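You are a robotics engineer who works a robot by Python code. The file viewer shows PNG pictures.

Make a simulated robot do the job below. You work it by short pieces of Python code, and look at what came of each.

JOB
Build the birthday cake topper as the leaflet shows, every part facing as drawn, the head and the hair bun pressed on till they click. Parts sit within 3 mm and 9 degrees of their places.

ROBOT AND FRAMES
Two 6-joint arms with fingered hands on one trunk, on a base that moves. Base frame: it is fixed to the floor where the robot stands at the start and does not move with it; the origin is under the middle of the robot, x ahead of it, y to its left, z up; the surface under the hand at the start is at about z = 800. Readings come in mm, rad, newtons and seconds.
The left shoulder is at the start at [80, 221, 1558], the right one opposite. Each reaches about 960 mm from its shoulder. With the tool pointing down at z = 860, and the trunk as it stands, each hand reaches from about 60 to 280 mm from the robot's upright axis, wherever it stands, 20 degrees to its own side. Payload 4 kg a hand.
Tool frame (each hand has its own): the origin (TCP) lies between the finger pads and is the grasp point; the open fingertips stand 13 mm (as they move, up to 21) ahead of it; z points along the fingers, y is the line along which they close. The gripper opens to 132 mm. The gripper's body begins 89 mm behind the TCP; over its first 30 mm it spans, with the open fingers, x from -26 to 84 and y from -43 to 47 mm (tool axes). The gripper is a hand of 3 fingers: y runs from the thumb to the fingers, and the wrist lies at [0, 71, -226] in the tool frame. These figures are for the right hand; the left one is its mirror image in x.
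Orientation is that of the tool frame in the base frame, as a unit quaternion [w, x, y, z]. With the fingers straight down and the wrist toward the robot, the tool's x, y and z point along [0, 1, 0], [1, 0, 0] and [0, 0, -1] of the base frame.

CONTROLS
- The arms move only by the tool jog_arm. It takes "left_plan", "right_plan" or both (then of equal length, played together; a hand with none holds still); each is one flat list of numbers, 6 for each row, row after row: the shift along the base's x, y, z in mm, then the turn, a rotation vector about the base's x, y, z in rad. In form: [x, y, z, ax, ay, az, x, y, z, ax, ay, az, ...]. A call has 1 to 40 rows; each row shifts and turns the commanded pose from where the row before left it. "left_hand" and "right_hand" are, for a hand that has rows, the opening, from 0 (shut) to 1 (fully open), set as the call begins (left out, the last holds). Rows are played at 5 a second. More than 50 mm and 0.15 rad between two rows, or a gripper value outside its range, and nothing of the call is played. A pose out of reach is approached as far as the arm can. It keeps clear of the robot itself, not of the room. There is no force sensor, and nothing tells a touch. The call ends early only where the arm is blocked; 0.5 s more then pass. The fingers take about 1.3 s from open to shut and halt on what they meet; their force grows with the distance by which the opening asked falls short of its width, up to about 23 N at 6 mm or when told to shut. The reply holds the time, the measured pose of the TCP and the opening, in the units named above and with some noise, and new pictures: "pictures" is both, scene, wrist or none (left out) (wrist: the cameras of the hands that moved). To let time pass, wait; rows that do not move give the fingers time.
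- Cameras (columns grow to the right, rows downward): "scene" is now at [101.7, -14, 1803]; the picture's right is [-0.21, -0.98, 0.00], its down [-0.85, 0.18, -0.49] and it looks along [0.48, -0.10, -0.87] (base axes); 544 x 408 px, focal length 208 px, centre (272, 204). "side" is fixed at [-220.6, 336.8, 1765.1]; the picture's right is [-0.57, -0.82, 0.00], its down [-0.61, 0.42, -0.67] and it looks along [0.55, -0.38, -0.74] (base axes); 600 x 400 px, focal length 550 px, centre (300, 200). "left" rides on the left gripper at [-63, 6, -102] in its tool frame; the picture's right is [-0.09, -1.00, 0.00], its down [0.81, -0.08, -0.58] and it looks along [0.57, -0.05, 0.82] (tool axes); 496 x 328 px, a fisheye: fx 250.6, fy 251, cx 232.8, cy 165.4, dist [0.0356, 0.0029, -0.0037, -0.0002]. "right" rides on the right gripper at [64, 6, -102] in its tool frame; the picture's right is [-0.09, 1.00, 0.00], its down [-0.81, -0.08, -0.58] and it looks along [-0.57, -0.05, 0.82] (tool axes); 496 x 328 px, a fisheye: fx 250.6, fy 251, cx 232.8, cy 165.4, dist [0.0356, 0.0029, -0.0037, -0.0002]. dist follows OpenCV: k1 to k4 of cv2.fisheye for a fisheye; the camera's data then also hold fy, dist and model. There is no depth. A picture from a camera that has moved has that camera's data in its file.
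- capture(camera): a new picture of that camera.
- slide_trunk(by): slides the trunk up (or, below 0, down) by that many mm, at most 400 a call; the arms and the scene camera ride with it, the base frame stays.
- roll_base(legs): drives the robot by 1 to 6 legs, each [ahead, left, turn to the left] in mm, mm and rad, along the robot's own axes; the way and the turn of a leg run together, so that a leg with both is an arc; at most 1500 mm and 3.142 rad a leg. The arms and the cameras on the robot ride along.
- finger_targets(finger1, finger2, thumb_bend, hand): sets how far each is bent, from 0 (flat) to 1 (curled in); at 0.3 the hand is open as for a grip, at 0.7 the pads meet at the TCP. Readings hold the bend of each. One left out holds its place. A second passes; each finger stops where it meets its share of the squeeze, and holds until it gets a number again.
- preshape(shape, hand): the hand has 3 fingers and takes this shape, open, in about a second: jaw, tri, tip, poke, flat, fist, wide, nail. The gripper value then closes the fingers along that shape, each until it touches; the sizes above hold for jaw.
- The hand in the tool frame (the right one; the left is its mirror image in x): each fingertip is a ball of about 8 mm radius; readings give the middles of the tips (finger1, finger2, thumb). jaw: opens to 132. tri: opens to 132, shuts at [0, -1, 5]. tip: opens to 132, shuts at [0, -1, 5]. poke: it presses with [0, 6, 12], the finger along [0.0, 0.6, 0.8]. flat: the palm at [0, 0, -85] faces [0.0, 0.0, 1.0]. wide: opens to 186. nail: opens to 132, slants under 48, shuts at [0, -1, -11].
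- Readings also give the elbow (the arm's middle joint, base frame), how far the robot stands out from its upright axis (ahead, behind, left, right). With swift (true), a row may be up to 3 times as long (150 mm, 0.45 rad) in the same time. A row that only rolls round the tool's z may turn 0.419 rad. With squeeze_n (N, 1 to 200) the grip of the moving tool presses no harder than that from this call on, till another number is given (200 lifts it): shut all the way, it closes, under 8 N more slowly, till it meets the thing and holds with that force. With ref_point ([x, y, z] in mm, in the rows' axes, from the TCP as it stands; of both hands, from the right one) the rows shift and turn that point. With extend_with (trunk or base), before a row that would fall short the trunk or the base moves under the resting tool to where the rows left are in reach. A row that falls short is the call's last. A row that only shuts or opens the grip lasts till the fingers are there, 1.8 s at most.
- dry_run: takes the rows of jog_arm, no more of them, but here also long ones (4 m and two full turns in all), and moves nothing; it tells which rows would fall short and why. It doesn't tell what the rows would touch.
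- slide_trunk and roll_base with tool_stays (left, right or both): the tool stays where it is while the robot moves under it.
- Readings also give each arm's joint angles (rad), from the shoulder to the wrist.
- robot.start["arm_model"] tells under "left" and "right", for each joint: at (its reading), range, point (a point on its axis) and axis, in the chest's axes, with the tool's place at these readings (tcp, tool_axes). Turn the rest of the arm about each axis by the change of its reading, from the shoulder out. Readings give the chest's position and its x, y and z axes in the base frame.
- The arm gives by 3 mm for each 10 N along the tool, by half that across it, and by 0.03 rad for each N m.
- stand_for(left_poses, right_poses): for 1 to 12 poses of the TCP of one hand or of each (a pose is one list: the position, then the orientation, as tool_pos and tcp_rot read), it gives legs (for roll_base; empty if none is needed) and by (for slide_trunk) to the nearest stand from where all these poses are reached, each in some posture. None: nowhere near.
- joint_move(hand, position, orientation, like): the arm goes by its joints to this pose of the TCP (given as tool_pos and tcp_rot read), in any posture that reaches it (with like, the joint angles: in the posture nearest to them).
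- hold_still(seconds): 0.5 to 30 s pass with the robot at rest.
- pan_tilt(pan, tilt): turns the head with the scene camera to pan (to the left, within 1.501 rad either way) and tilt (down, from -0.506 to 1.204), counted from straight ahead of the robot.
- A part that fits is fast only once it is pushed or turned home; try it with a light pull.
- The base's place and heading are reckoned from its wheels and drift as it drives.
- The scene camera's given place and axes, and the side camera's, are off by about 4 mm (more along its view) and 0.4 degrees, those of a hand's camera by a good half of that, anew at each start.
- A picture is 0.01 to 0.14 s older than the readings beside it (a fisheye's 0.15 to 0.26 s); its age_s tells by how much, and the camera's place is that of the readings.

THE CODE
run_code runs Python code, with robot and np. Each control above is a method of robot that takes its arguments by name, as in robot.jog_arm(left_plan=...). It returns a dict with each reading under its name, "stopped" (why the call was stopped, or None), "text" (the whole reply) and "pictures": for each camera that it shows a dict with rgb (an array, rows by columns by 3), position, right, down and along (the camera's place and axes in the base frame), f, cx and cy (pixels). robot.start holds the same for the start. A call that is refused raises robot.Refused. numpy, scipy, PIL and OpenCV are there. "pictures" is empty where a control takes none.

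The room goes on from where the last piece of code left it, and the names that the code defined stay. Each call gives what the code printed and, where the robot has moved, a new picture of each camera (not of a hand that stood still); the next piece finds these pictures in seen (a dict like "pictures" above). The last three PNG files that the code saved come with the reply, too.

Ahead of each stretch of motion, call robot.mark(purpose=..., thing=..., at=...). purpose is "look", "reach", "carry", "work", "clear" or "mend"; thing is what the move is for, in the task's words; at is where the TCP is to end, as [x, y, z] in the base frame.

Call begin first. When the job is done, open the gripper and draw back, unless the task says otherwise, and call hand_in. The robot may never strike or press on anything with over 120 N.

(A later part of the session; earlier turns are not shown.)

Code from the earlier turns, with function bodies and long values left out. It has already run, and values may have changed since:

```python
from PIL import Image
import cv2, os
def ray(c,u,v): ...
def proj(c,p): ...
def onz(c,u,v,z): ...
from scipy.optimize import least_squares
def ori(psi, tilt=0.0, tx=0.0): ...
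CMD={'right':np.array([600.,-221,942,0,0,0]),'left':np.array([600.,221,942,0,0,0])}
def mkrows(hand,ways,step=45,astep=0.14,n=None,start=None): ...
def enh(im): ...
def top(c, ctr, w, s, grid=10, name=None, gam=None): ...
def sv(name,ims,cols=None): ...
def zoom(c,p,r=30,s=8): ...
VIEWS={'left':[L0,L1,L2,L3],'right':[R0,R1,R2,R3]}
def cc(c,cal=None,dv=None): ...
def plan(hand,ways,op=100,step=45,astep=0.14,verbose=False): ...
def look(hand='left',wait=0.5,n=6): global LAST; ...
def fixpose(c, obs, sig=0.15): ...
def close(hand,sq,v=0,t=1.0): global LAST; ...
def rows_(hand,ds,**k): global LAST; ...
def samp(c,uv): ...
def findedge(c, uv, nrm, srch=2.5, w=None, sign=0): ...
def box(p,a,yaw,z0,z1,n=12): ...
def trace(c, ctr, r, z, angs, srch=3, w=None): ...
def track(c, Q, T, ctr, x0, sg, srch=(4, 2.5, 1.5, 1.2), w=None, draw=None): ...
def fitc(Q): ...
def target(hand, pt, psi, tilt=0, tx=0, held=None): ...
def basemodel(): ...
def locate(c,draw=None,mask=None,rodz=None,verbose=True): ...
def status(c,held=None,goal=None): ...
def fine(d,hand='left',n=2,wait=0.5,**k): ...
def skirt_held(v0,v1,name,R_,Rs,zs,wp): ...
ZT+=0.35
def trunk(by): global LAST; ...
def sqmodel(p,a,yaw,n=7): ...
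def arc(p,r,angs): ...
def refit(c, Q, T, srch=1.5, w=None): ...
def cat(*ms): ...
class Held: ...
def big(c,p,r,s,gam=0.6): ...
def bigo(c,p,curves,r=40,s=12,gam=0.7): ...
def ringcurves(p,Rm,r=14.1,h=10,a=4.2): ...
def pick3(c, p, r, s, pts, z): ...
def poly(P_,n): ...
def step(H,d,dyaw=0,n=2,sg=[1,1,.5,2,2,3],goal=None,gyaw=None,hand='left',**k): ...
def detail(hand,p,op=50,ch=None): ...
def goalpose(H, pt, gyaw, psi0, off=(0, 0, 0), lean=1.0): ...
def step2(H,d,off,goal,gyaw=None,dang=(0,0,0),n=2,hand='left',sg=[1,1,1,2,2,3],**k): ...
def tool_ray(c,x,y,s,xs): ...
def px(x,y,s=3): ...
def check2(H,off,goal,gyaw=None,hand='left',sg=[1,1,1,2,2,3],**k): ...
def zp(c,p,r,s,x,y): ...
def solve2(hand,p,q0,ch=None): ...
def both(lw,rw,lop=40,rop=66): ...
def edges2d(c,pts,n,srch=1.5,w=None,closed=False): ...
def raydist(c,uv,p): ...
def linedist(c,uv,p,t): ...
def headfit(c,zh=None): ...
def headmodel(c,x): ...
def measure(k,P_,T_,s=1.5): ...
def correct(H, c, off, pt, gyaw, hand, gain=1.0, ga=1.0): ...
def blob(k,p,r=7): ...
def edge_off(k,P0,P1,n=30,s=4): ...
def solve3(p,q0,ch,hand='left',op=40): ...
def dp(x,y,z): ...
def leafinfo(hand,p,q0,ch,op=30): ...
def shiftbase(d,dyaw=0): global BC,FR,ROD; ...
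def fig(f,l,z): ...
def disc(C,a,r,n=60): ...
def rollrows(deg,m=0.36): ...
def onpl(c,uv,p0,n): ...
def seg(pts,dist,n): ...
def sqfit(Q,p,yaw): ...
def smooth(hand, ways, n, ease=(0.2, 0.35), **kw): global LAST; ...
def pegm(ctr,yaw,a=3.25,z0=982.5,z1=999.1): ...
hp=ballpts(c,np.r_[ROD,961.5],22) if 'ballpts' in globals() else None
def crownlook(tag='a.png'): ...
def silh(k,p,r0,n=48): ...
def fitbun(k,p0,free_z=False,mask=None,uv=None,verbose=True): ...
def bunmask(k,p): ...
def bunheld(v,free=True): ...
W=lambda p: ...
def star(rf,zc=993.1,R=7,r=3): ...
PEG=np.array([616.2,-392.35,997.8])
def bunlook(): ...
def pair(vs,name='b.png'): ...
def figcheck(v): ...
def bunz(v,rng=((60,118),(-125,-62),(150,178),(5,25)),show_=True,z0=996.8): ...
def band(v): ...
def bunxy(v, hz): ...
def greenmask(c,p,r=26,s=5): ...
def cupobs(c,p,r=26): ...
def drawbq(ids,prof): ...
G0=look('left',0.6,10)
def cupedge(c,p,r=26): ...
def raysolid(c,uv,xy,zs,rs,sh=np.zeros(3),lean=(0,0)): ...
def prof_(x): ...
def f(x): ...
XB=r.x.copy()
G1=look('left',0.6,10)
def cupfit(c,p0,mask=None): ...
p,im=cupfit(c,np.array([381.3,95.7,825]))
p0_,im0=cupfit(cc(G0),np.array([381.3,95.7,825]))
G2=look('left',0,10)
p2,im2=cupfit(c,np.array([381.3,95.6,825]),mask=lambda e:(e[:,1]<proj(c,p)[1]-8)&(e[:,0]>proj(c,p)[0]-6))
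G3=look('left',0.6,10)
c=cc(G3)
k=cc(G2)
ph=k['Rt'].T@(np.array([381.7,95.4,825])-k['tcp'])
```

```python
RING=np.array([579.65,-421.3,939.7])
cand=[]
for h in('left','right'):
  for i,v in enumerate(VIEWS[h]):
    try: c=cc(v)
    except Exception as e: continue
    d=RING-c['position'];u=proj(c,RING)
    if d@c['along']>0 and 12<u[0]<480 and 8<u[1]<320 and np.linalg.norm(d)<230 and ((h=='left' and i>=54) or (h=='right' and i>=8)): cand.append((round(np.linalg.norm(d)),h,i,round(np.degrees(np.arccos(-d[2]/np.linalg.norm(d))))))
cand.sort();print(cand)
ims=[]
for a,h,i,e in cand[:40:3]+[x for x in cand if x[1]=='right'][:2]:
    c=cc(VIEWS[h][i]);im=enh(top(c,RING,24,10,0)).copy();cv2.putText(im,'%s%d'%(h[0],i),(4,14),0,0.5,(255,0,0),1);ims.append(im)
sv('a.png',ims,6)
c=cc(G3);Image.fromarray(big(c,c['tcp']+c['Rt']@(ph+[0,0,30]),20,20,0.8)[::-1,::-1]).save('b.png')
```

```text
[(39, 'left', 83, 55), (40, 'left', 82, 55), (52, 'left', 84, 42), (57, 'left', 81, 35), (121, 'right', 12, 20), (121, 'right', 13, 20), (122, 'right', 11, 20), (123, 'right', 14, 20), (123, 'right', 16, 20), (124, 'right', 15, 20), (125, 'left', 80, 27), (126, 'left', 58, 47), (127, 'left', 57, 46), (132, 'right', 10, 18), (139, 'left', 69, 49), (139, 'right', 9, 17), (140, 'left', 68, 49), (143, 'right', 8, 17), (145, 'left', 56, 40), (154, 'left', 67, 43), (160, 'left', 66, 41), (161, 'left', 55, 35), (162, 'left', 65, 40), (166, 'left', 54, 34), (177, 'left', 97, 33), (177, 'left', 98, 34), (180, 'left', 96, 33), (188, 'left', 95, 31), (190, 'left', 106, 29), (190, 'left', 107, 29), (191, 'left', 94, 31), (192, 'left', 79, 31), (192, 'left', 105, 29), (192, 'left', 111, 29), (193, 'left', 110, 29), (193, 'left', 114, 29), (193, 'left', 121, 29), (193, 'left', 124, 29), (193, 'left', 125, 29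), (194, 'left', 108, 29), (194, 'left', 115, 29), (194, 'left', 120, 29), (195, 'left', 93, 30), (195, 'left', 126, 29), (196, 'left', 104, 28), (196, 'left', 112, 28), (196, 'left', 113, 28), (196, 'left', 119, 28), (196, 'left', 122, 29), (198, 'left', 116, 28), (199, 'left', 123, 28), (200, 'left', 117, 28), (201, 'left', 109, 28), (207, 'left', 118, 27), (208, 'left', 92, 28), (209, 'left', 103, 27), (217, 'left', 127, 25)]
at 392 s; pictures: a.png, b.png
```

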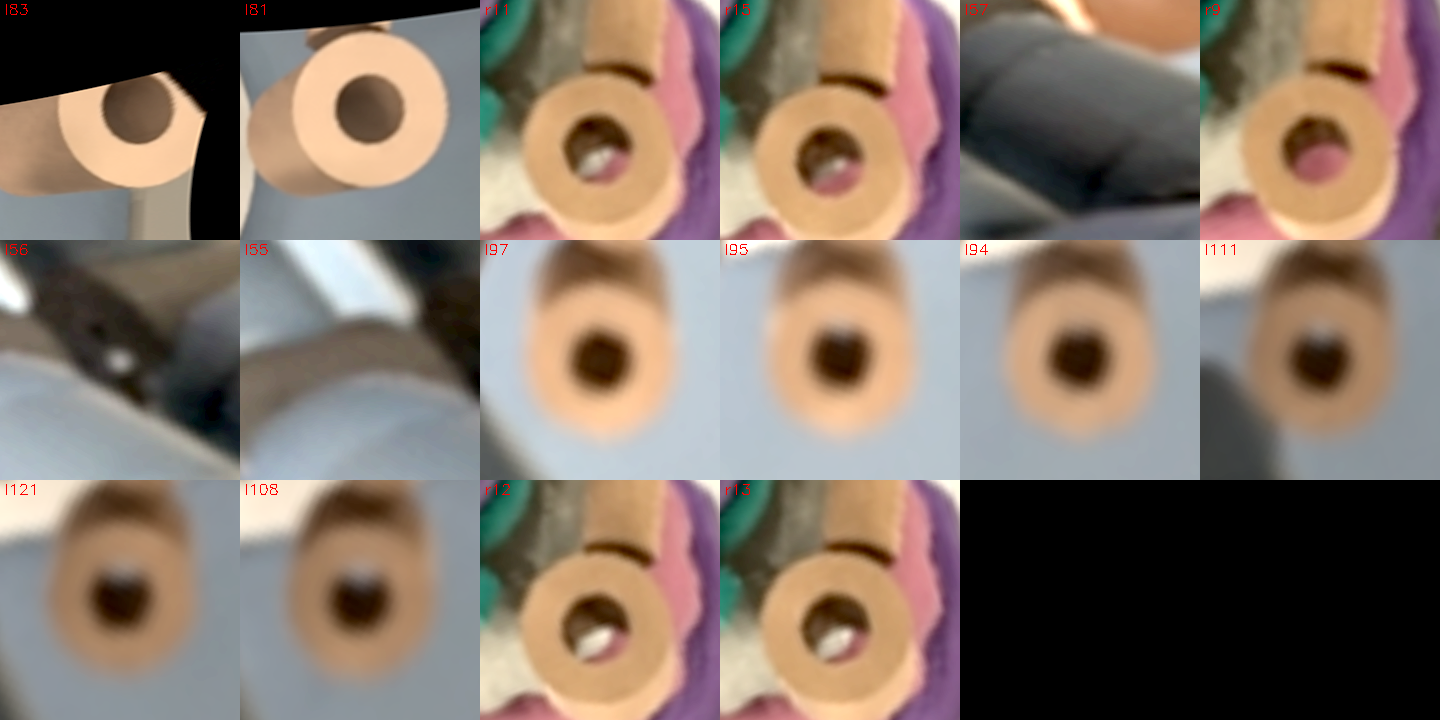

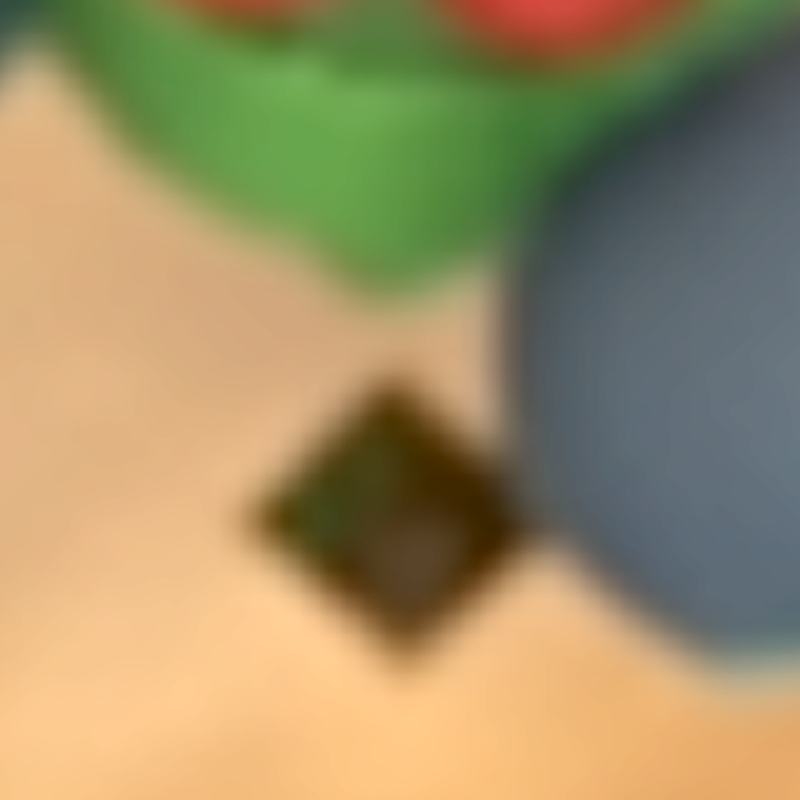

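```python
def rackm(x):
    # x: corner (near-left end) x,y, yaw, length, width, top z
    a=np.radians(x[2]);u=np.array([np.sin(a),-np.cos(a),0]);w=np.array([np.cos(a),np.sin(a),0]);O=np.array([x[0],x[1],0])
    C=[O,O+x[4]*w,O+x[4]*w+x[3]*u,O+x[3]*u];return [p+[0,0,x[5]] for p in C],[p+[0,0,ZT] for p in C]
c0=cc(G0);A_=onz(c0,*px(772,838),813);B_=onz(c0,*px(592,650),813);C_=onz(c0,*px(1060,255),813);print(A_,B_,C_)
x0=np.array([A_[0],A_[1],np.degrees(np.arctan2(*(B_-A_)[1::-1])),np.linalg.norm(C_-B_),np.linalg.norm(B_-A_),813]);print(x0)
def rackdraw(x,ids,sh=None):
    ims=[]
    for j,i in enumerate(ids):
        c=cc(VIEWS['left'][i]);T_,B2=rackm(x);im=cv2.resize(enh(c['rgb']),None,fx=1.5,fy=1.5,interpolation=cv2.INTER_CUBIC).copy()
        for P_,col in((T_,(255,0,0)),(B2,(0,255,0))):
            for u in proj(c,poly(np.array(P_+[P_[0]])-(0 if sh is None else sh[j]),120)[0]): cv2.circle(im,(int(round((u[0]+.5)*1.5-.5)),int(round((u[1]+.5)*1.5-.5))),0,col,-1)
        ims.append(im[::-1,::-1])
    sv('a.png',ims,2)
nL=len(VIEWS['left']);print(nL)
rackdraw(x0,[77,75,86,59])
```

```text
[357.94 132.02 813.  ] [409.29 127.9  813.  ] [397.2  -51.98 813.  ]
[357.94 132.02  -4.59 180.28  51.51 813.  ]
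132
at 392 s; pictures: a.png
```

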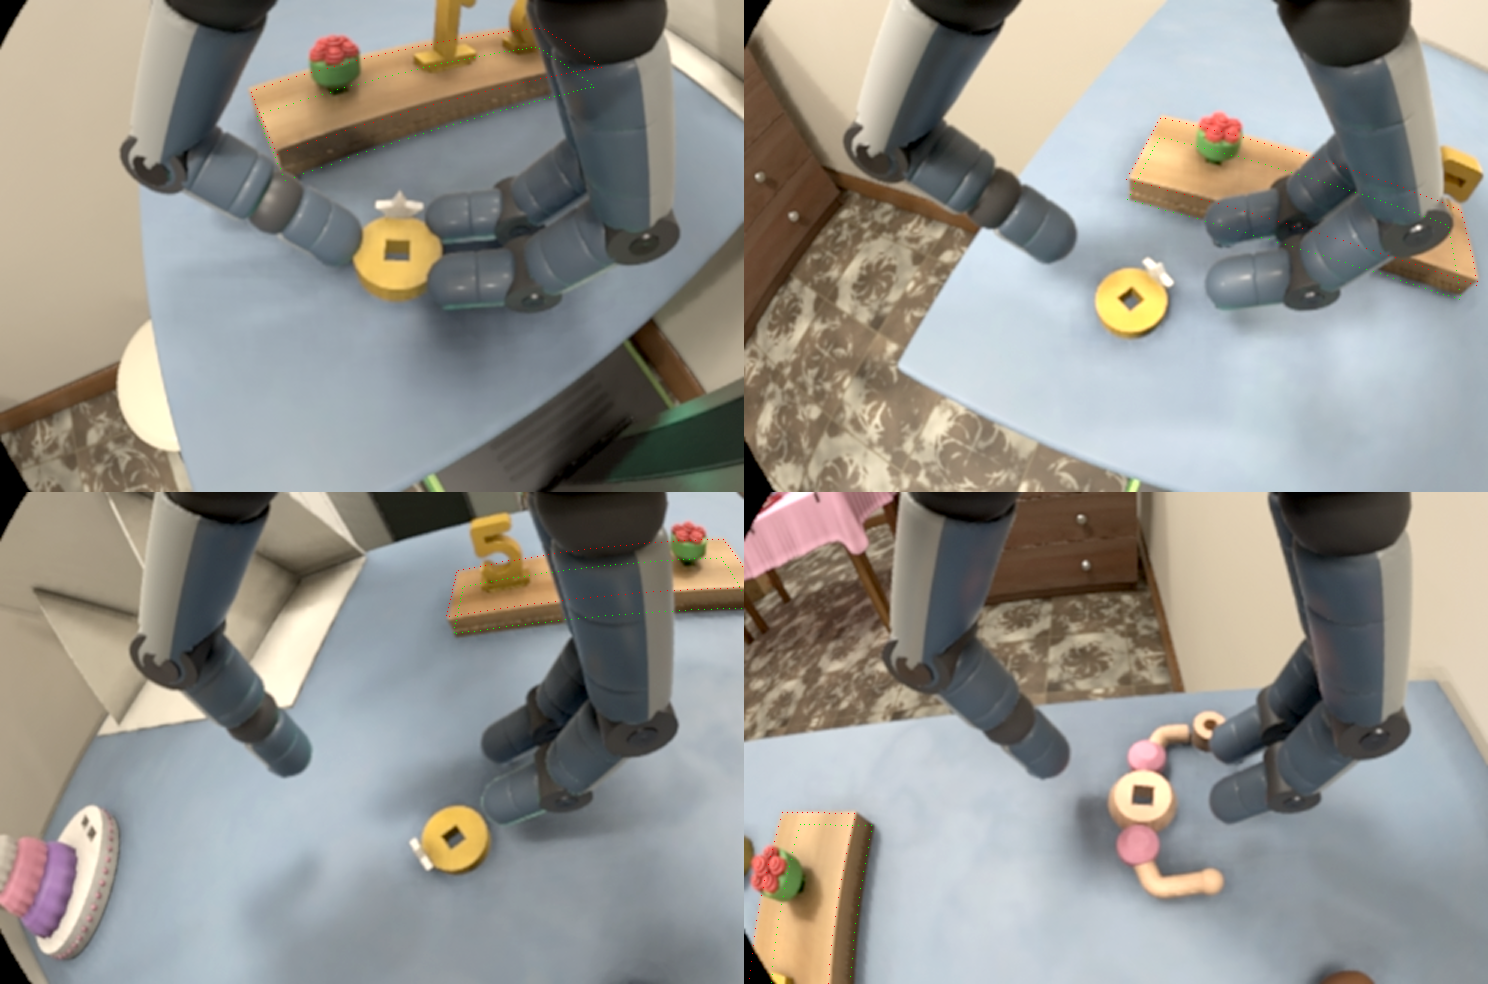

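```python
def rackedges(x,c,n=24):
    T_,B2=rackm(x);ctr=np.mean(T_,0);Q=[];Tg=[];N=[];kind=[]
    for j in range(4):
        a,b=T_[j],T_[(j+1)%4];t=(b-a)/np.linalg.norm(b-a);nn=np.cross(t,[0,0,1]);nn*=np.sign(nn@(a-ctr));vis=(c['position']-a)@nn>0
        m=n if j%2 else n//3
        for s in np.linspace(.06,.94,m):
            p=a+(b-a)*s
            if vis: Q.append(np.r_[p[:2],ZT]);Tg.append(t);N.append(nn);kind.append(0);Q.append(p);Tg.append(t);N.append(nn);kind.append(1)
            else: Q.append(p);Tg.append(t);N.append(nn);kind.append(0)
    return np.array(Q),np.array(Tg),np.array(N),np.array(kind)
def rackobs(x,c,sh,s):
    Q,Tg,N,kind=rackedges(x,c);uv=proj(c,Q-sh);tg=proj(c,Q-sh+.3*Tg)-uv;tg/=np.linalg.norm(tg,axis=1)[:,None];n=np.stack([-tg[:,1],tg[:,0]],1);n*=np.sign(((proj(c,Q-sh+.3*N)-uv)*n).sum(1))[:,None]
    o,g=findedge(c,uv,n,s,np.array([1,0,-1.]),-1);o2,g2=findedge(c,uv,n,s,np.array([1,1,1.])/1.7,-1);o=np.where(kind==1,o2,o);g=np.where(kind==1,g2,g);tgt=uv+o[:,None]*n
    ci=samp(c,tgt-2.2*n);co=samp(c,tgt+2.2*n);wood=lambda q:(q[:,0]>q[:,2]*1.2)&(q[:,0]<q[:,2]*2.3)&(q[:,1]<q[:,0])&(q[:,0]<1.6*q[:,1])
    k=(g>3)&(uv[:,0]>5)&(uv[:,0]<485)&(uv[:,1]>3)&(uv[:,1]<324)&wood(ci)&np.where(kind==1,wood(co),(co[:,2]>co[:,0])&(co[:,2]>95))&((Q-c['position'])@c['along']>0)
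    return k,tgt,n
RV=[77,78,75,86,85,91,99,102,59,128,129,131];RC=[cc(VIEWS['left'][i]) for i in RV]
X=np.r_[x0,np.zeros(3*len(RV))]
for s in (3,2,1.4):
    ob=[rackobs(X[:6],c,X[6+3*j:9+3*j],s) for j,c in enumerate(RC)]
    def f(X):
        r=[]
        for j,c in enumerate(RC):
            k,tgt,n=ob[j];Q=rackedges(X[:6],c)[0]
            r.append(((proj(c,Q-X[6+3*j:9+3*j])-tgt)*n).sum(1)[k]/0.6)
        return np.r_[np.concatenate(r),X[6:]/0.6]
    r=least_squares(f,X,loss='cauchy');X=r.x
print(X[:6],[int(o[0].sum()) for o in ob]);print(X[6:].reshape(-1,3).round(1));RK=X[:6].copy();RSH=dict(zip(RV,X[6:].reshape(-1,3)))
c=cc(G3);k=cc(G2);sh=[]
hp=onz(c,*zp(c,c['tcp']+c['Rt']@(ph+[0,0,30]),20,20,398,520),RK[5]);print('hole',hp,'corrected',hp+RSH[131],'in tool at G2',k['Rt'].T@(hp+RSH[131]-RSH[129]-k['tcp']),k['Rt'].T@(hp-k['tcp']),'cup',ph)
for q in ((398,372),(240,520),(403,675)): print(onz(c,*zp(c,c['tcp']+c['Rt']@(ph+[0,0,30]),20,20,*q),RK[5])-hp)
```

```text
Traceback (most recent call last):
  File "code230", line 28, in <module>
    r=least_squares(f,X,loss='cauchy');X=r.x
  File "code230", line 26, in f
    r.append(((proj(c,Q-X[6+3*j:9+3*j])-tgt)*n).sum(1)[k]/0.6)
               ~~~~~~~~~~~~~~~~~~~~~~~~^~~~
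ValueError: operands could not be broadcast together with shapes (96,2) (88,2)
at 392 s; pictures: none, as the robot has not moved
```

```python
def rackedges(x,c,n=24):
    T_,B2=rackm(x);T0,_=rackm(x0);ctr=np.mean(T_,0);Q=[];Tg=[];N=[];kind=[]
    for j in range(4):
        a,b=T_[j],T_[(j+1)%4];t=(b-a)/np.linalg.norm(b-a);nn=np.cross(t,[0,0,1]);nn*=np.sign(nn@(a-ctr))
        n0=np.cross(T0[(j+1)%4]-T0[j],[0,0,1]);n0*=np.sign(n0@nn)/np.linalg.norm(n0);dd=(c['position']-T0[j])@n0
        m=n if j%2 else n//3
        for s in np.linspace(.06,.94,m):
            p=a+(b-a)*s
            if dd>40: Q.append(np.r_[p[:2],ZT]);Tg.append(t);N.append(nn);kind.append(0);Q.append(p);Tg.append(t);N.append(nn);kind.append(1)
            elif dd<0: Q.append(p);Tg.append(t);N.append(nn);kind.append(0)
    return np.array(Q),np.array(Tg),np.array(N),np.array(kind)
X=np.r_[x0,np.zeros(3*len(RV))]
for s in (3,2,1.4):
    ob=[rackobs(X[:6],c,X[6+3*j:9+3*j],s) for j,c in enumerate(RC)]
    r=least_squares(f,X,loss='cauchy',max_nfev=15);X=r.x
print(X[:6],[int(o[0].sum()) for o in ob]);print(X[6:].reshape(-1,3).round(1));RK=X[:6].copy();RSH=dict(zip(RV,X[6:].reshape(-1,3)))
c=cc(G3);k=cc(G2);sh=[]
hp=onz(c,*zp(c,c['tcp']+c['Rt']@(ph+[0,0,30]),20,20,398,520),RK[5]-RSH[131][2]);print('hole',hp,'corrected',hp+RSH[131],'in tool at G2',k['Rt'].T@(hp+RSH[131]-RSH[129]-k['tcp']),k['Rt'].T@(hp-k['tcp']),'cup',ph)
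for q in ((398,372),(240,520),(403,675)): print(onz(c,*zp(c,c['tcp']+c['Rt']@(ph+[0,0,30]),20,20,*q),hp[2])-hp)
```

```text
[358.27 132.52  -3.82 180.14  52.29 813.62] [34, 34, 35, 33, 24, 68, 46, 43, 19, 21, 17, 16]
[[-0.3  0.  -0.6]
 [ 0.  -0.  -0.5]
 [-0.2  1.2 -0. ]
 [ 0.2 -0.1  0.2]
 [-0.2  0.2 -0. ]
 [-0.2 -0.3 -0.1]
 [-0.  -0.4 -0.7]
 [-0.1 -1.1 -0. ]
 [ 0.4  0.7  0.1]
 [ 0.2  0.2 -0.2]
 [ 0.2 -0.   0.1]
 [ 0.  -0.   0. ]]
hole [382.23  95.76 813.6 ] corrected [382.28  95.75 813.62] in tool at G2 [ 0.63  1.97 17.5 ] [ 0.72  1.87 17.42] cup [0.69 2.57 6.02]
[ 3.47 -4.18  0.  ]
[3.98 3.37 0.  ]
[-3.66  4.16  0.  ]
at 392 s; pictures: none, as the robot has not moved
```

```python
c=cc(G3);pc=c['tcp']+c['Rt']@(ph+[0,0,30]);o_=c['Rt'].T@(c['position']-c['tcp'])
for q in ((392,308),(315,262),(470,270)):
    d=c['Rt'].T@ray(c,*zp(c,pc,20,20,*q));print(q,[(o_+d*(z-o_[2])/d[2]).round(2) for z in (27,29.4,31.9)])
W=lambda p:c['tcp']+np.array(p,float)@c['Rt'].T
def tcirc(x,y,z,r): a=np.linspace(0,2*np.pi,40);return W(np.c_[x+r*np.cos(a),y+r*np.sin(a),z+0*a])
Image.fromarray(bigo(c,pc,[(tcirc(0.6,1.7,29.9,3),(255,0,0)),(tcirc(0.6,1.6,31.9,1.8),(0,0,255)),(tcirc(0.69,2.45,8.3,10.3),(255,255,0)),(tcirc(0.69,2.9,-1.3,10.3),(255,0,255))],r=40,s=11,gam=0.8)).save('a.png')
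PS=-205.
gp=target('left',RING+[0,0,8],PS,0,0,held=np.array([0.6,1.6,31.9]));print(gp)
ways=[[392,85,890,-148,0,0],[470,-60,960,-172,0,0],[540,-260,1005,-196,0,0],[565,-385,1003,-204,0,0],gp]
plan('left',ways,op=30,verbose=True)
```

```text
(392, 308) [array([-0.72,  2.35, 27.  ]), array([ 0.48,  2.28, 29.4 ]), array([ 1.73,  2.21, 31.9 ])]
(315, 262) [array([ 0.56, -0.01, 27.  ]), array([ 1.78, -0.12, 29.4 ]), array([ 3.06, -0.24, 31.9 ])]
(470, 270) [array([ 0.72,  4.5 , 27.  ]), array([ 1.94,  4.47, 29.4 ]), array([ 3.22,  4.44, 31.9 ])]
[ 581.35 -421.43  979.6  -205.      0.      0.  ]
[ 384.   98.  861. -145.    0.    0.] [-0.24 -0.63  1.78 -0.75 -0.84 -1.8 ] 0.1 [299. 604. 175.]
[ 395.   80.  896. -149.    0.    0.] [-0.33 -0.65  1.9  -0.7  -0.93 -1.87] 0.0 [285. 591. 168.]
[ 412.   51.  917. -154.    0.    0.] [-0.45 -0.61  1.96 -0.67 -1.01 -1.91] 0.1 [263. 569. 151.]
[ 432.   15.  935. -161.    0.    0.] [-0.54 -0.55  1.98 -0.63 -1.08 -1.98] 0.1 [237. 541. 127.]
[ 453.  -24.  949. -167.    0.    0.] [-0.62 -0.46  1.97 -0.6  -1.12 -2.06] 0.0 [212. 510.  97.]
[ 471.  -63.  961. -172.    0.    0.] [-0.68 -0.38  1.95 -0.57 -1.15 -2.14] 0.0 [190. 480.  70.]
[ 487. -101.  973. -178.    0.    0.] [-0.72 -0.29  1.92 -0.54 -1.18 -2.22] 0.0 [171. 449.  48.]
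[ 502. -140.  985. -183.    0.    0.] [-0.76 -0.2   1.88 -0.51 -1.19 -2.29] 0.0 [153. 417.  37.]
[ 516. -180.  995. -188.    0.    0.] [-0.8  -0.11  1.82 -0.47 -1.2  -2.36] 0.0 [136. 384.  45.]
[ 529. -221. 1002. -192.    0.    0.] [-0.83 -0.01  1.74 -0.45 -1.19 -2.41] 0.0 [121. 349.  59.]
[ 540. -262. 1005. -196.    0.    0.] [-0.86  0.08  1.64 -0.43 -1.17 -2.44] 0.0 [109. 309.  72.]
[ 549. -305. 1005. -199.    0.    0.] [-0.9   0.19  1.51 -0.42 -1.14 -2.45] 0.0 [ 98. 267.  83.]
[ 556. -348. 1004. -202.    0.    0.] [-0.93  0.29  1.36 -0.42 -1.09 -2.45] 0.0 [ 89. 224.  94.]
[ 566. -388. 1003. -204.    0.    0.] [-0.95  0.41  1.19 -0.43 -1.04 -2.43] 0.0 [ 78. 185. 107.]
[ 581. -421.  980. -205.    0.    0.] [-0.96  0.55  0.89 -0.47 -0.89 -2.36] 0.2 [ 61. 152. 128.]
14 rows; clear [ 61. 152.  37.] err 0.2 q [-0.96  0.55  0.89 -0.47 -0.89 -2.36] | every row is in reach
at 392 s; pictures: scene, side, a.png
```

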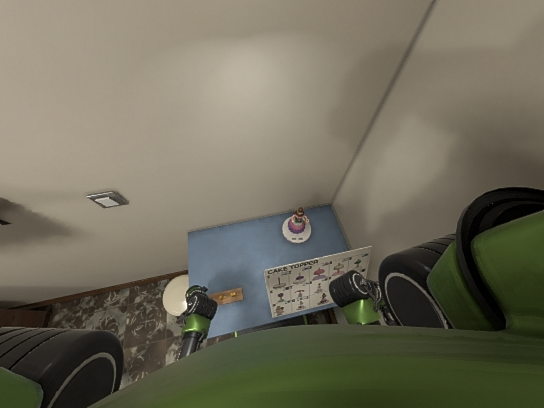

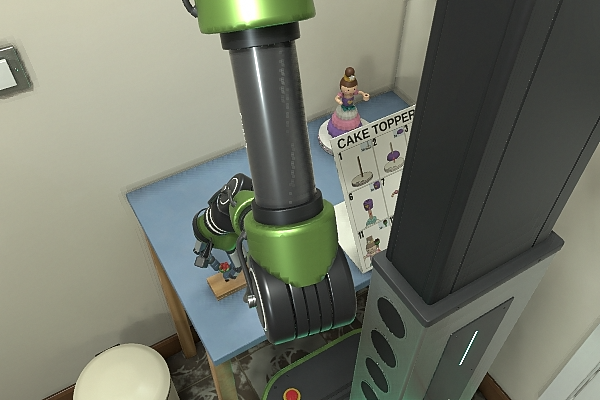

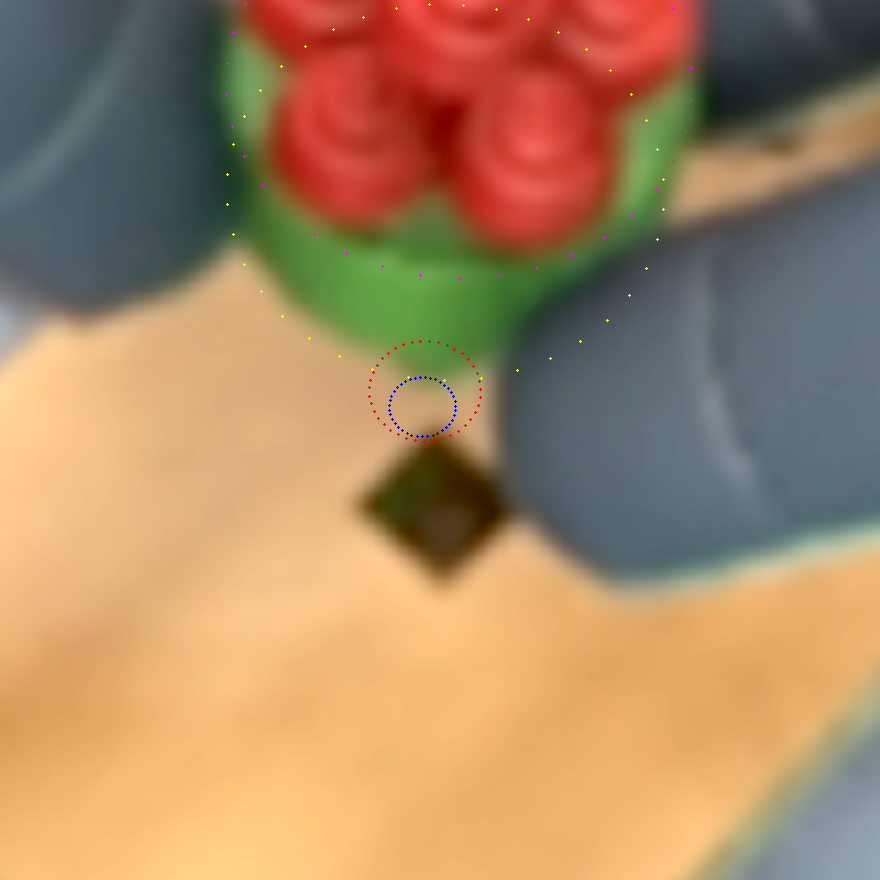

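```python
TIP=np.array([1.1,2.2,28.4])
gp=target('left',RING+[0,0,11],PS,0,0,held=TIP);gp[:3]-=[-1.2,-0.4,2.0];gp[3]+=0.3;print(gp)
ways=[[392,85,892,-148,0,0],[472,-55,958,-172,0,0],[528,-260,1000,-196,0,0],[547,-390,1000,-204,0,0],[566,-423,991,-204.7,0,0],gp]
def figclear(X,op_y=15):
    # least distance of thumb, fingers and body spheres to head, crown and bun
    pts=[]
    for x_,s in((0,-1),(12,1),(-12,1)):
        for t in np.linspace(0,1,6): pts.append((x_,s*(op_y+(64-op_y)*t),4-49*t,9+4*t))
    pts=np.array(pts+[(0,0,-100,45),(-66,6,-108,26)]);out=[]
    for x in X:
        P=x[:3]+pts[:,:3]@ori(*x[3:]).T;out.append(min((np.linalg.norm(P-np.r_[PEG[:2],z],axis=1)-pts[:,3]-R_).min() for z,R_ in((961.5,22),(986,16),(997,15))))
    return np.round(out)
print(figclear(mkrows('left',ways,step=15)[1])[-16:],figclear([gp-[0,0,d,0,0,0] for d in (0,10,20,25)],22))
if plan('left',ways,op=30):
    smooth('left',ways,30,ease=(0.15,0.35))
    G4=look('left',0.6,10);dr=[];c=locate(G4,dr)
    W=lambda p:c['tcp']+np.array(p,float)@c['Rt'].T
    print('tip-ring',W(TIP)-RING)
    sv('a.png',[dr[0],bigo(c,W(ph+[0,0,18]),[(arc(RING,7.6,np.arange(0,360,10))[0],(0,255,0)),(arc(RING,3.4,np.arange(0,360,15))[0],(0,255,0)),(tcirc(0.69,2.45,8.3,10.3),(255,255,0)),(tcirc(0.69,2.9,-1.3,10.3),(255,0,255))],r=44,s=8.6,gam=0.8)])
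```

```text
[ 583.31 -420.83  977.1  -204.7     0.      0.  ]
[127. 112.  98.  83.  69.  56.  44.  33.  24.  19.  16.  17.  21.  25.  21.  10.] [10.  9. 10. 10.]
14 rows; clear [ 59. 153.  37.] err 0.1 q [-0.96  0.55  0.88 -0.48 -0.88 -2.35] | every row is in reach
max row 25.2 0.062
t 399.5 stop None pos [581.6, -420.3, 978.1] dpos [-1.71  0.53  1.  ] drot [-0.06  0.1  -0.05] open 13.5 chest [138.1, -128.1, 1584.3] q [-0.96  0.52  0.94 -0.47 -0.92 -2.36]
look [ 582.06 -420.31  978.9 ] d [-1.25  0.52  1.8 ] drot [-0.06  0.11 -0.03] open 13.5 tips [[-12.4, 13.2, 4.6], [11.6, 15.4, 3.8], [0.6, -15.1, 3.1]] chest z 1584.3
locate [ 0.69  0.18  1.11 -0.   -0.02 -0.01] sd [0.35 0.33 0.29] n 79 mad 0.092 tcp [ 582.76 -420.13  980.01]
tip-ring [ 0.61  1.06 11.92]
at 400 s; pictures: scene, left, side, a.png
```

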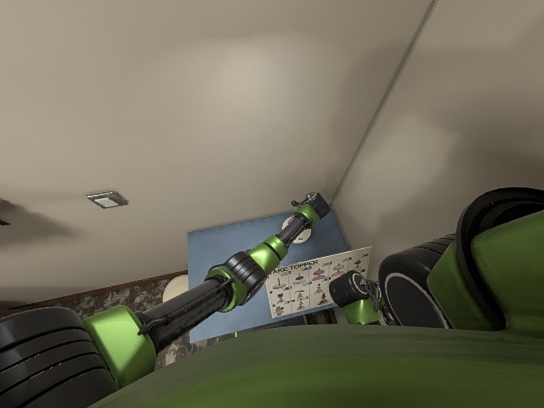

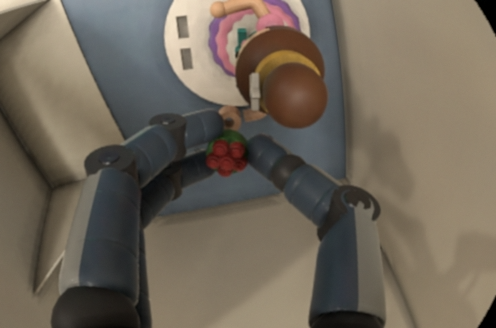

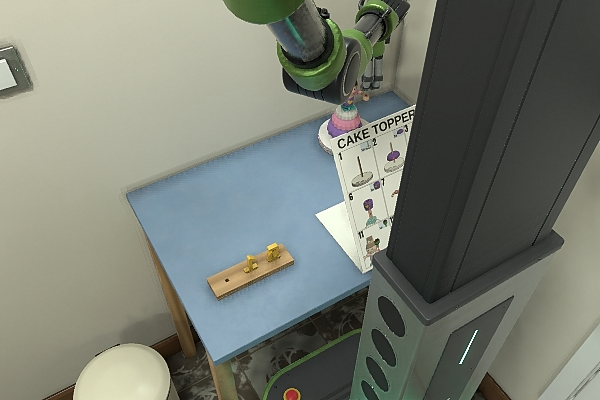

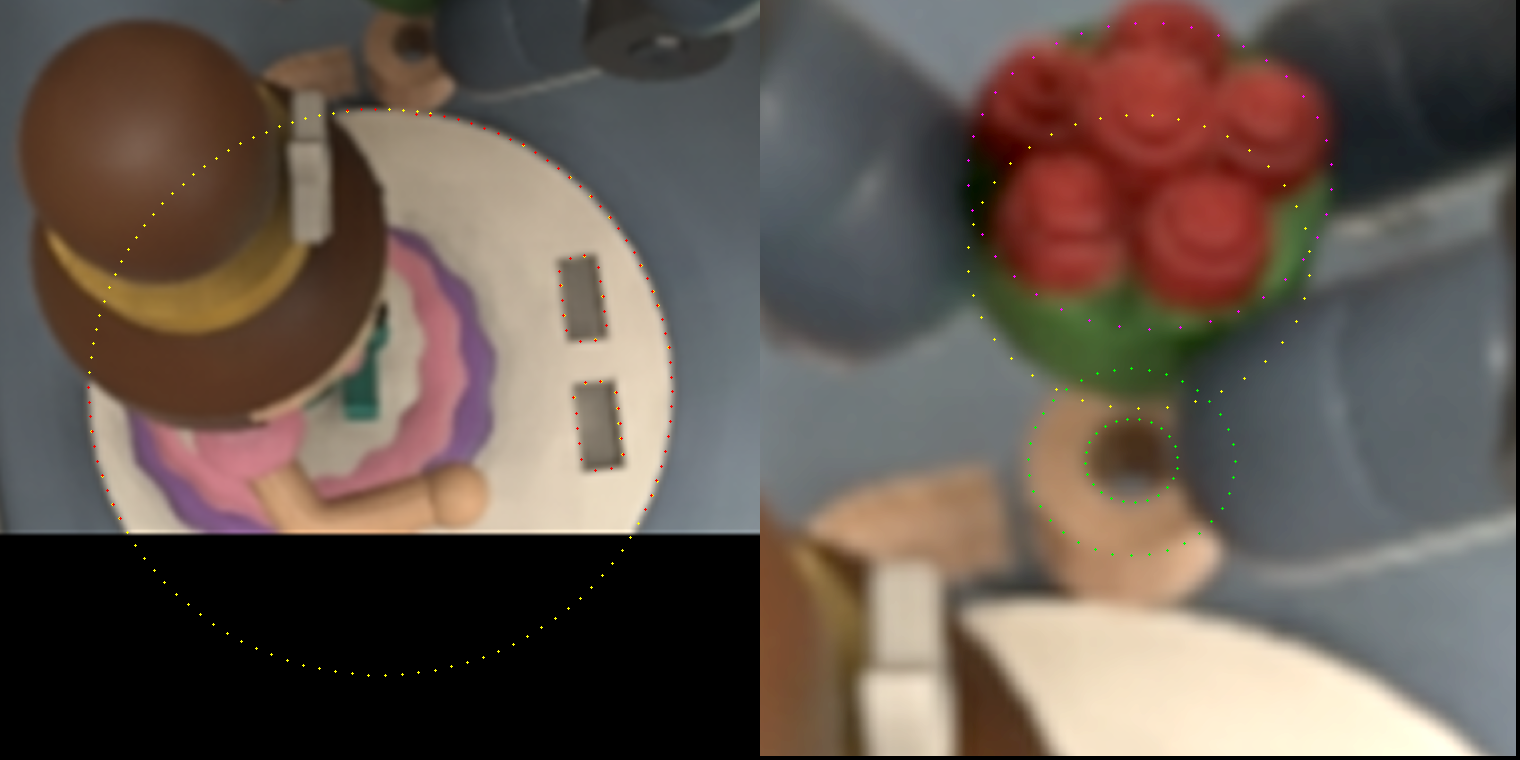

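```python
def inhand(v,r=44,s=8.6,z=14):
    c=cc(v);W=lambda p:c['tcp']+np.array(p,float)@c['Rt'].T;a=np.linspace(0,2*np.pi,40);tc=lambda x,y,z,r:W(np.c_[x+r*np.cos(a),y+r*np.sin(a),z+0*a])
    return bigo(c,W([0.7,2.5,z]),[(tc(0.69,2.45,8.3,10.3),(255,255,0))],r=r,s=s,gam=0.7)
def greenim(v,r=30,s=12.6,z=18):
    c=cc(v);im=zoom(c,c['tcp']+c['Rt']@[0.7,2.5,z],r,s).astype(float);q=(im[...,1]-im[...,0]*.6-im[...,2]*.4)/(im.sum(2)+30)
    g=np.clip(128+q*800,0,255).astype(np.uint8);g=np.dstack([g]*3)[::-1,::-1].copy();g[::50,:,0]=255;g[:,::50,0]=255;return g
sv('a.png',[inhand(G3),inhand(G4)]);sv('b.png',[greenim(G3),greenim(G4)])
```

```text
at 400 s; pictures: a.png, b.png
```

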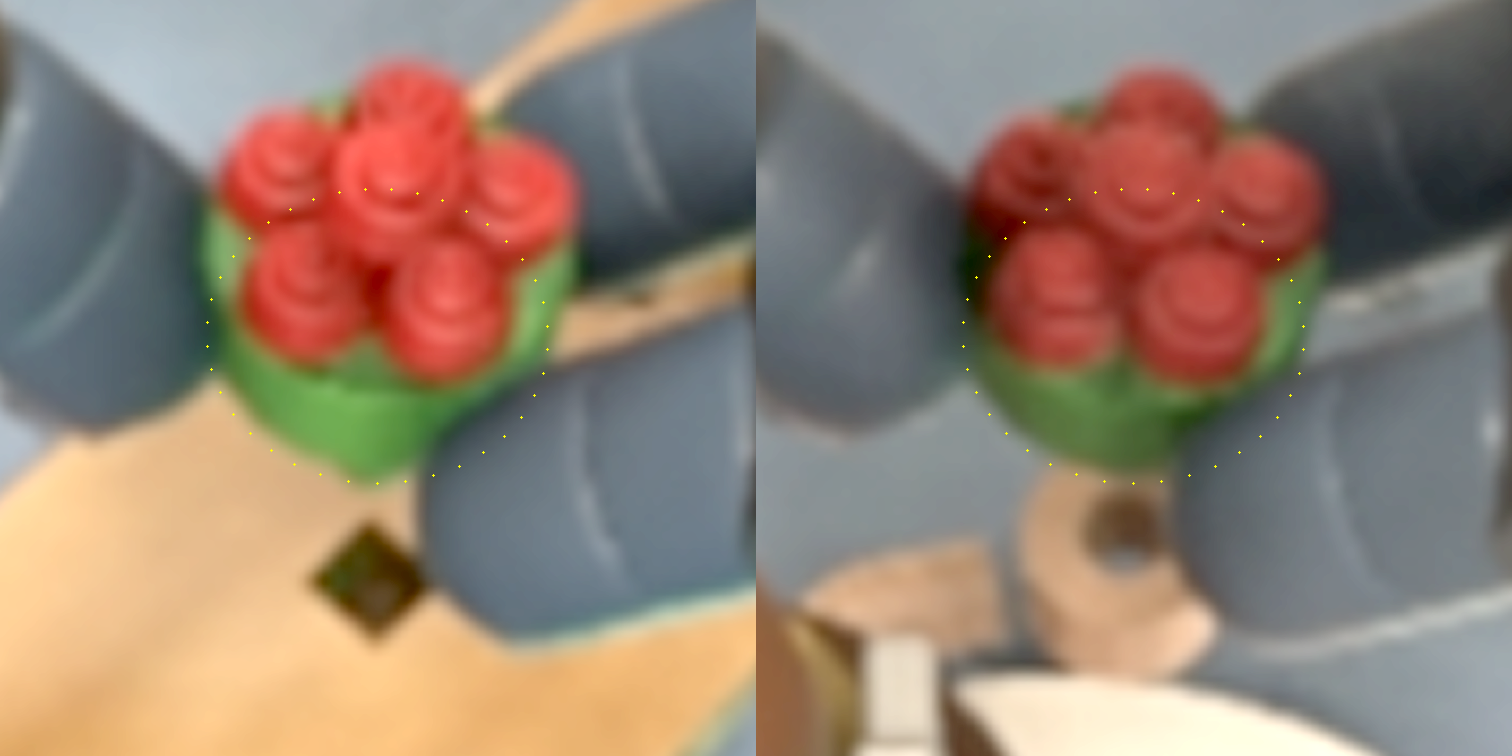

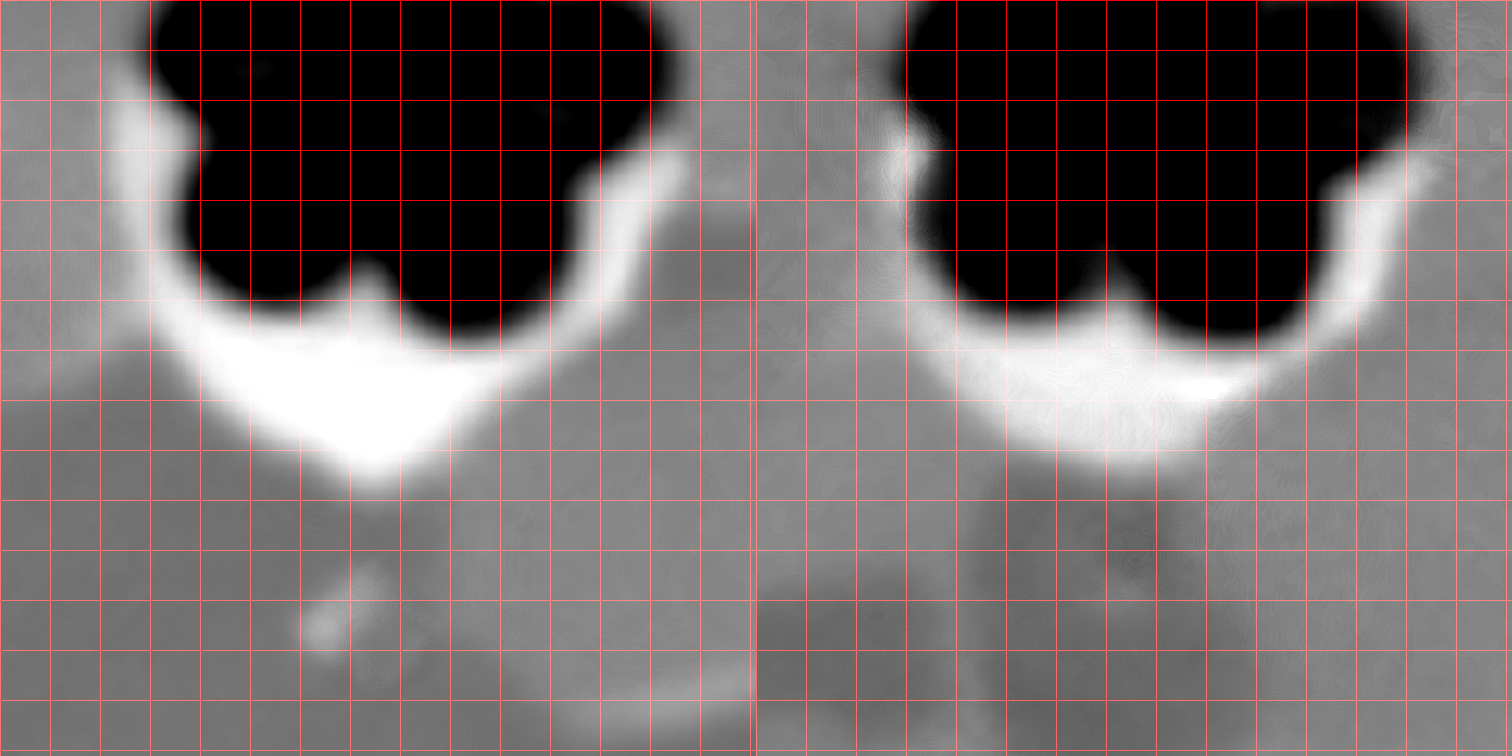

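```python
TIP=np.array([1.95,2.55,28.4]);c=cc(G4)
def aim(c,held,goal,dang=(0,0,0)):
    a=CMD['left'][3:]+np.array(dang,float);dR=ori(*a)@ori(*CMD['left'][3:]).T;arm=c['Rt']@held
    return np.r_[CMD['left'][:3]+np.array(goal)-(c['tcp']+arm)-(dR@arm-arm),a]
RING2=RING+0.2*np.array([np.cos(np.radians(245)),np.sin(np.radians(245)),0])
p=aim(c,TIP,RING2+[0,0,2.5],(0,2,0));print(p-CMD['left'])
smooth('left',[p],5,ease=(0.2,0.5))
def bqlook():
    v=look('left',0.6,10);c=locate(v);print('tip-ring',c['tcp']+c['Rt']@TIP-RING2)
    a=np.linspace(0,2*np.pi,40);tc=lambda x,y,z,r:c['tcp']+np.c_[x+r*np.cos(a),y+r*np.sin(a),z+0*a]@c['Rt'].T
    Q,T=trace(c,RING,7.6,RING[2],np.arange(-20,100,6),2.0)
    sv('a.png',[bigo(c,c['tcp']+c['Rt']@[0.7,2.5,14],[(arc(RING2,7.6,np.arange(0,360,10))[0],(0,255,0)),(arc(RING2,3.4,np.arange(0,360,15))[0],(0,255,0)),(tc(0.69,2.45,8.3,10.3),(255,255,0))],r=44,s=8.6,gam=0.7),inhand(G4)]);return v
G5=bqlook()
```

```text
[-0.43 -1.52 -9.37  0.    2.    0.  ]
max row 2.5 0.009
t 401.6 stop None pos [582.6, -421.9, 969.4] dpos [-0.28  0.45  1.67] drot [-0.14  0.15 -0.46] open 13.5 chest [138.0, -128.1, 1584.3] q [-0.97  0.56  0.86 -0.52 -0.89 -2.33]
look [ 583.09 -421.36  969.55] d [0.21 0.99 1.82] drot [-0.1   0.13 -0.42] open 13.7 tips [[-12.4, 13.2, 4.6], [12.4, 15.7, 5.1], [0.6, -15.1, 3.1]] chest z 1584.3
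locate [ 0.76 -0.02  0.75 -0.01 -0.02 -0.03] sd [0.35 0.32 0.28] n 79 mad 0.077 tcp [ 583.85 -421.4   970.31]
tip-ring [1.52 0.24 2.17]
at 402 s; pictures: scene, left, side, a.png
```

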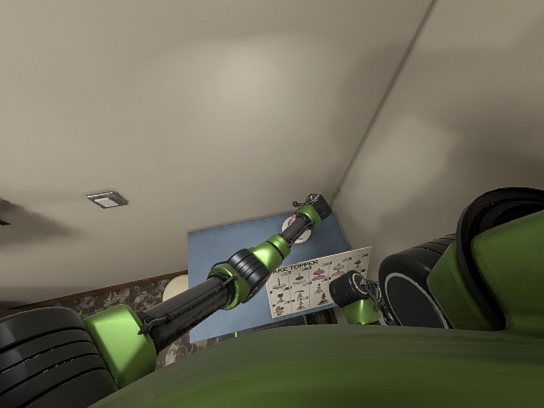

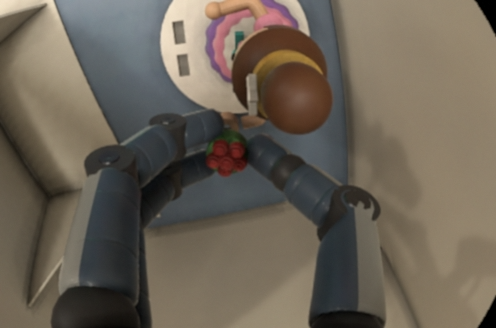

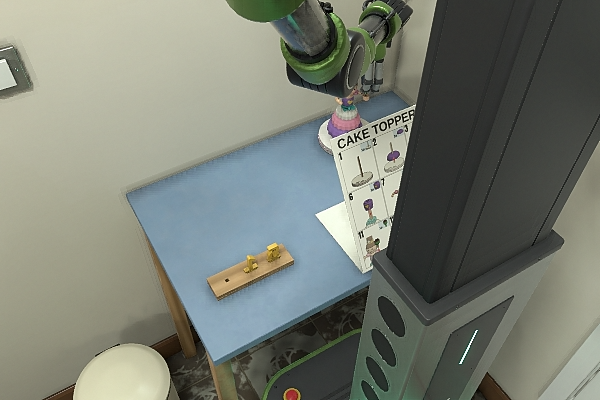

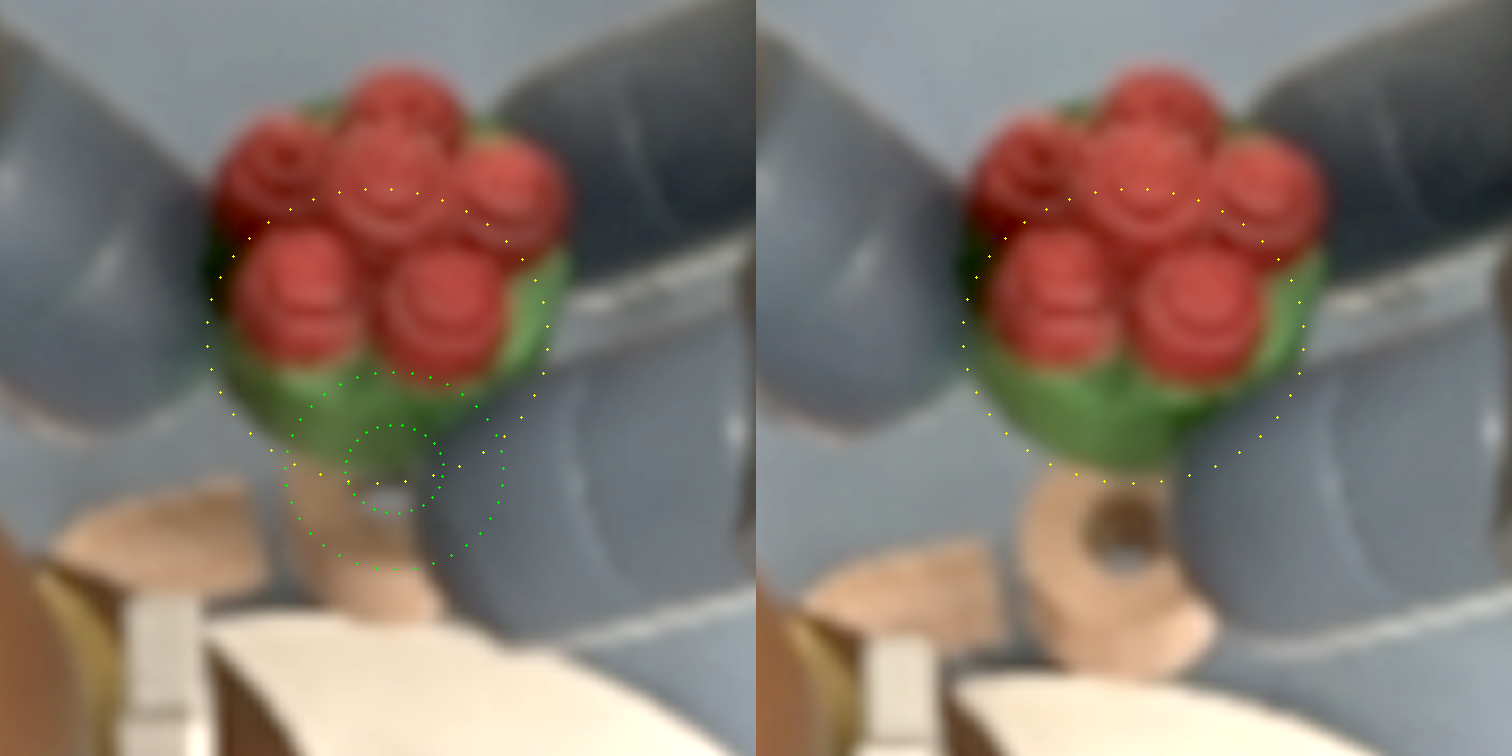

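```python
rows_('left',[(-1.2,-0.3,-0.3),(-0.1,0,-0.7),(0,0,-1),(0,0,-1),(0,0,-1),(0,0,-1)])
G6=bqlook()
```

```text
t 403.9 stop None pos [581.3, -421.8, 964.6] dpos [-0.28  0.85  1.87] drot [-0.14  0.14 -0.37] open 13.6 chest [138.1, -128.1, 1584.3] q [-0.98  0.56  0.83 -0.52 -0.88 -2.31]
look [ 581.68 -421.82  964.56] d [0.1  0.83 1.83] drot [-0.12  0.14 -0.42] open 13.6 tips [[-12.4, 13.2, 4.6], [12.4, 15.7, 5.1], [0.6, -15.1, 3.1]] chest z 1584.3
locate [-0.03 -0.12  0.23 -0.02  0.   -0.03] sd [0.31 0.32 0.27] n 78 mad 0.072 tcp [ 581.62 -421.97  964.81]
tip-ring [-0.73 -0.34 -3.33]
at 405 s; pictures: scene, left, side, a.png
```

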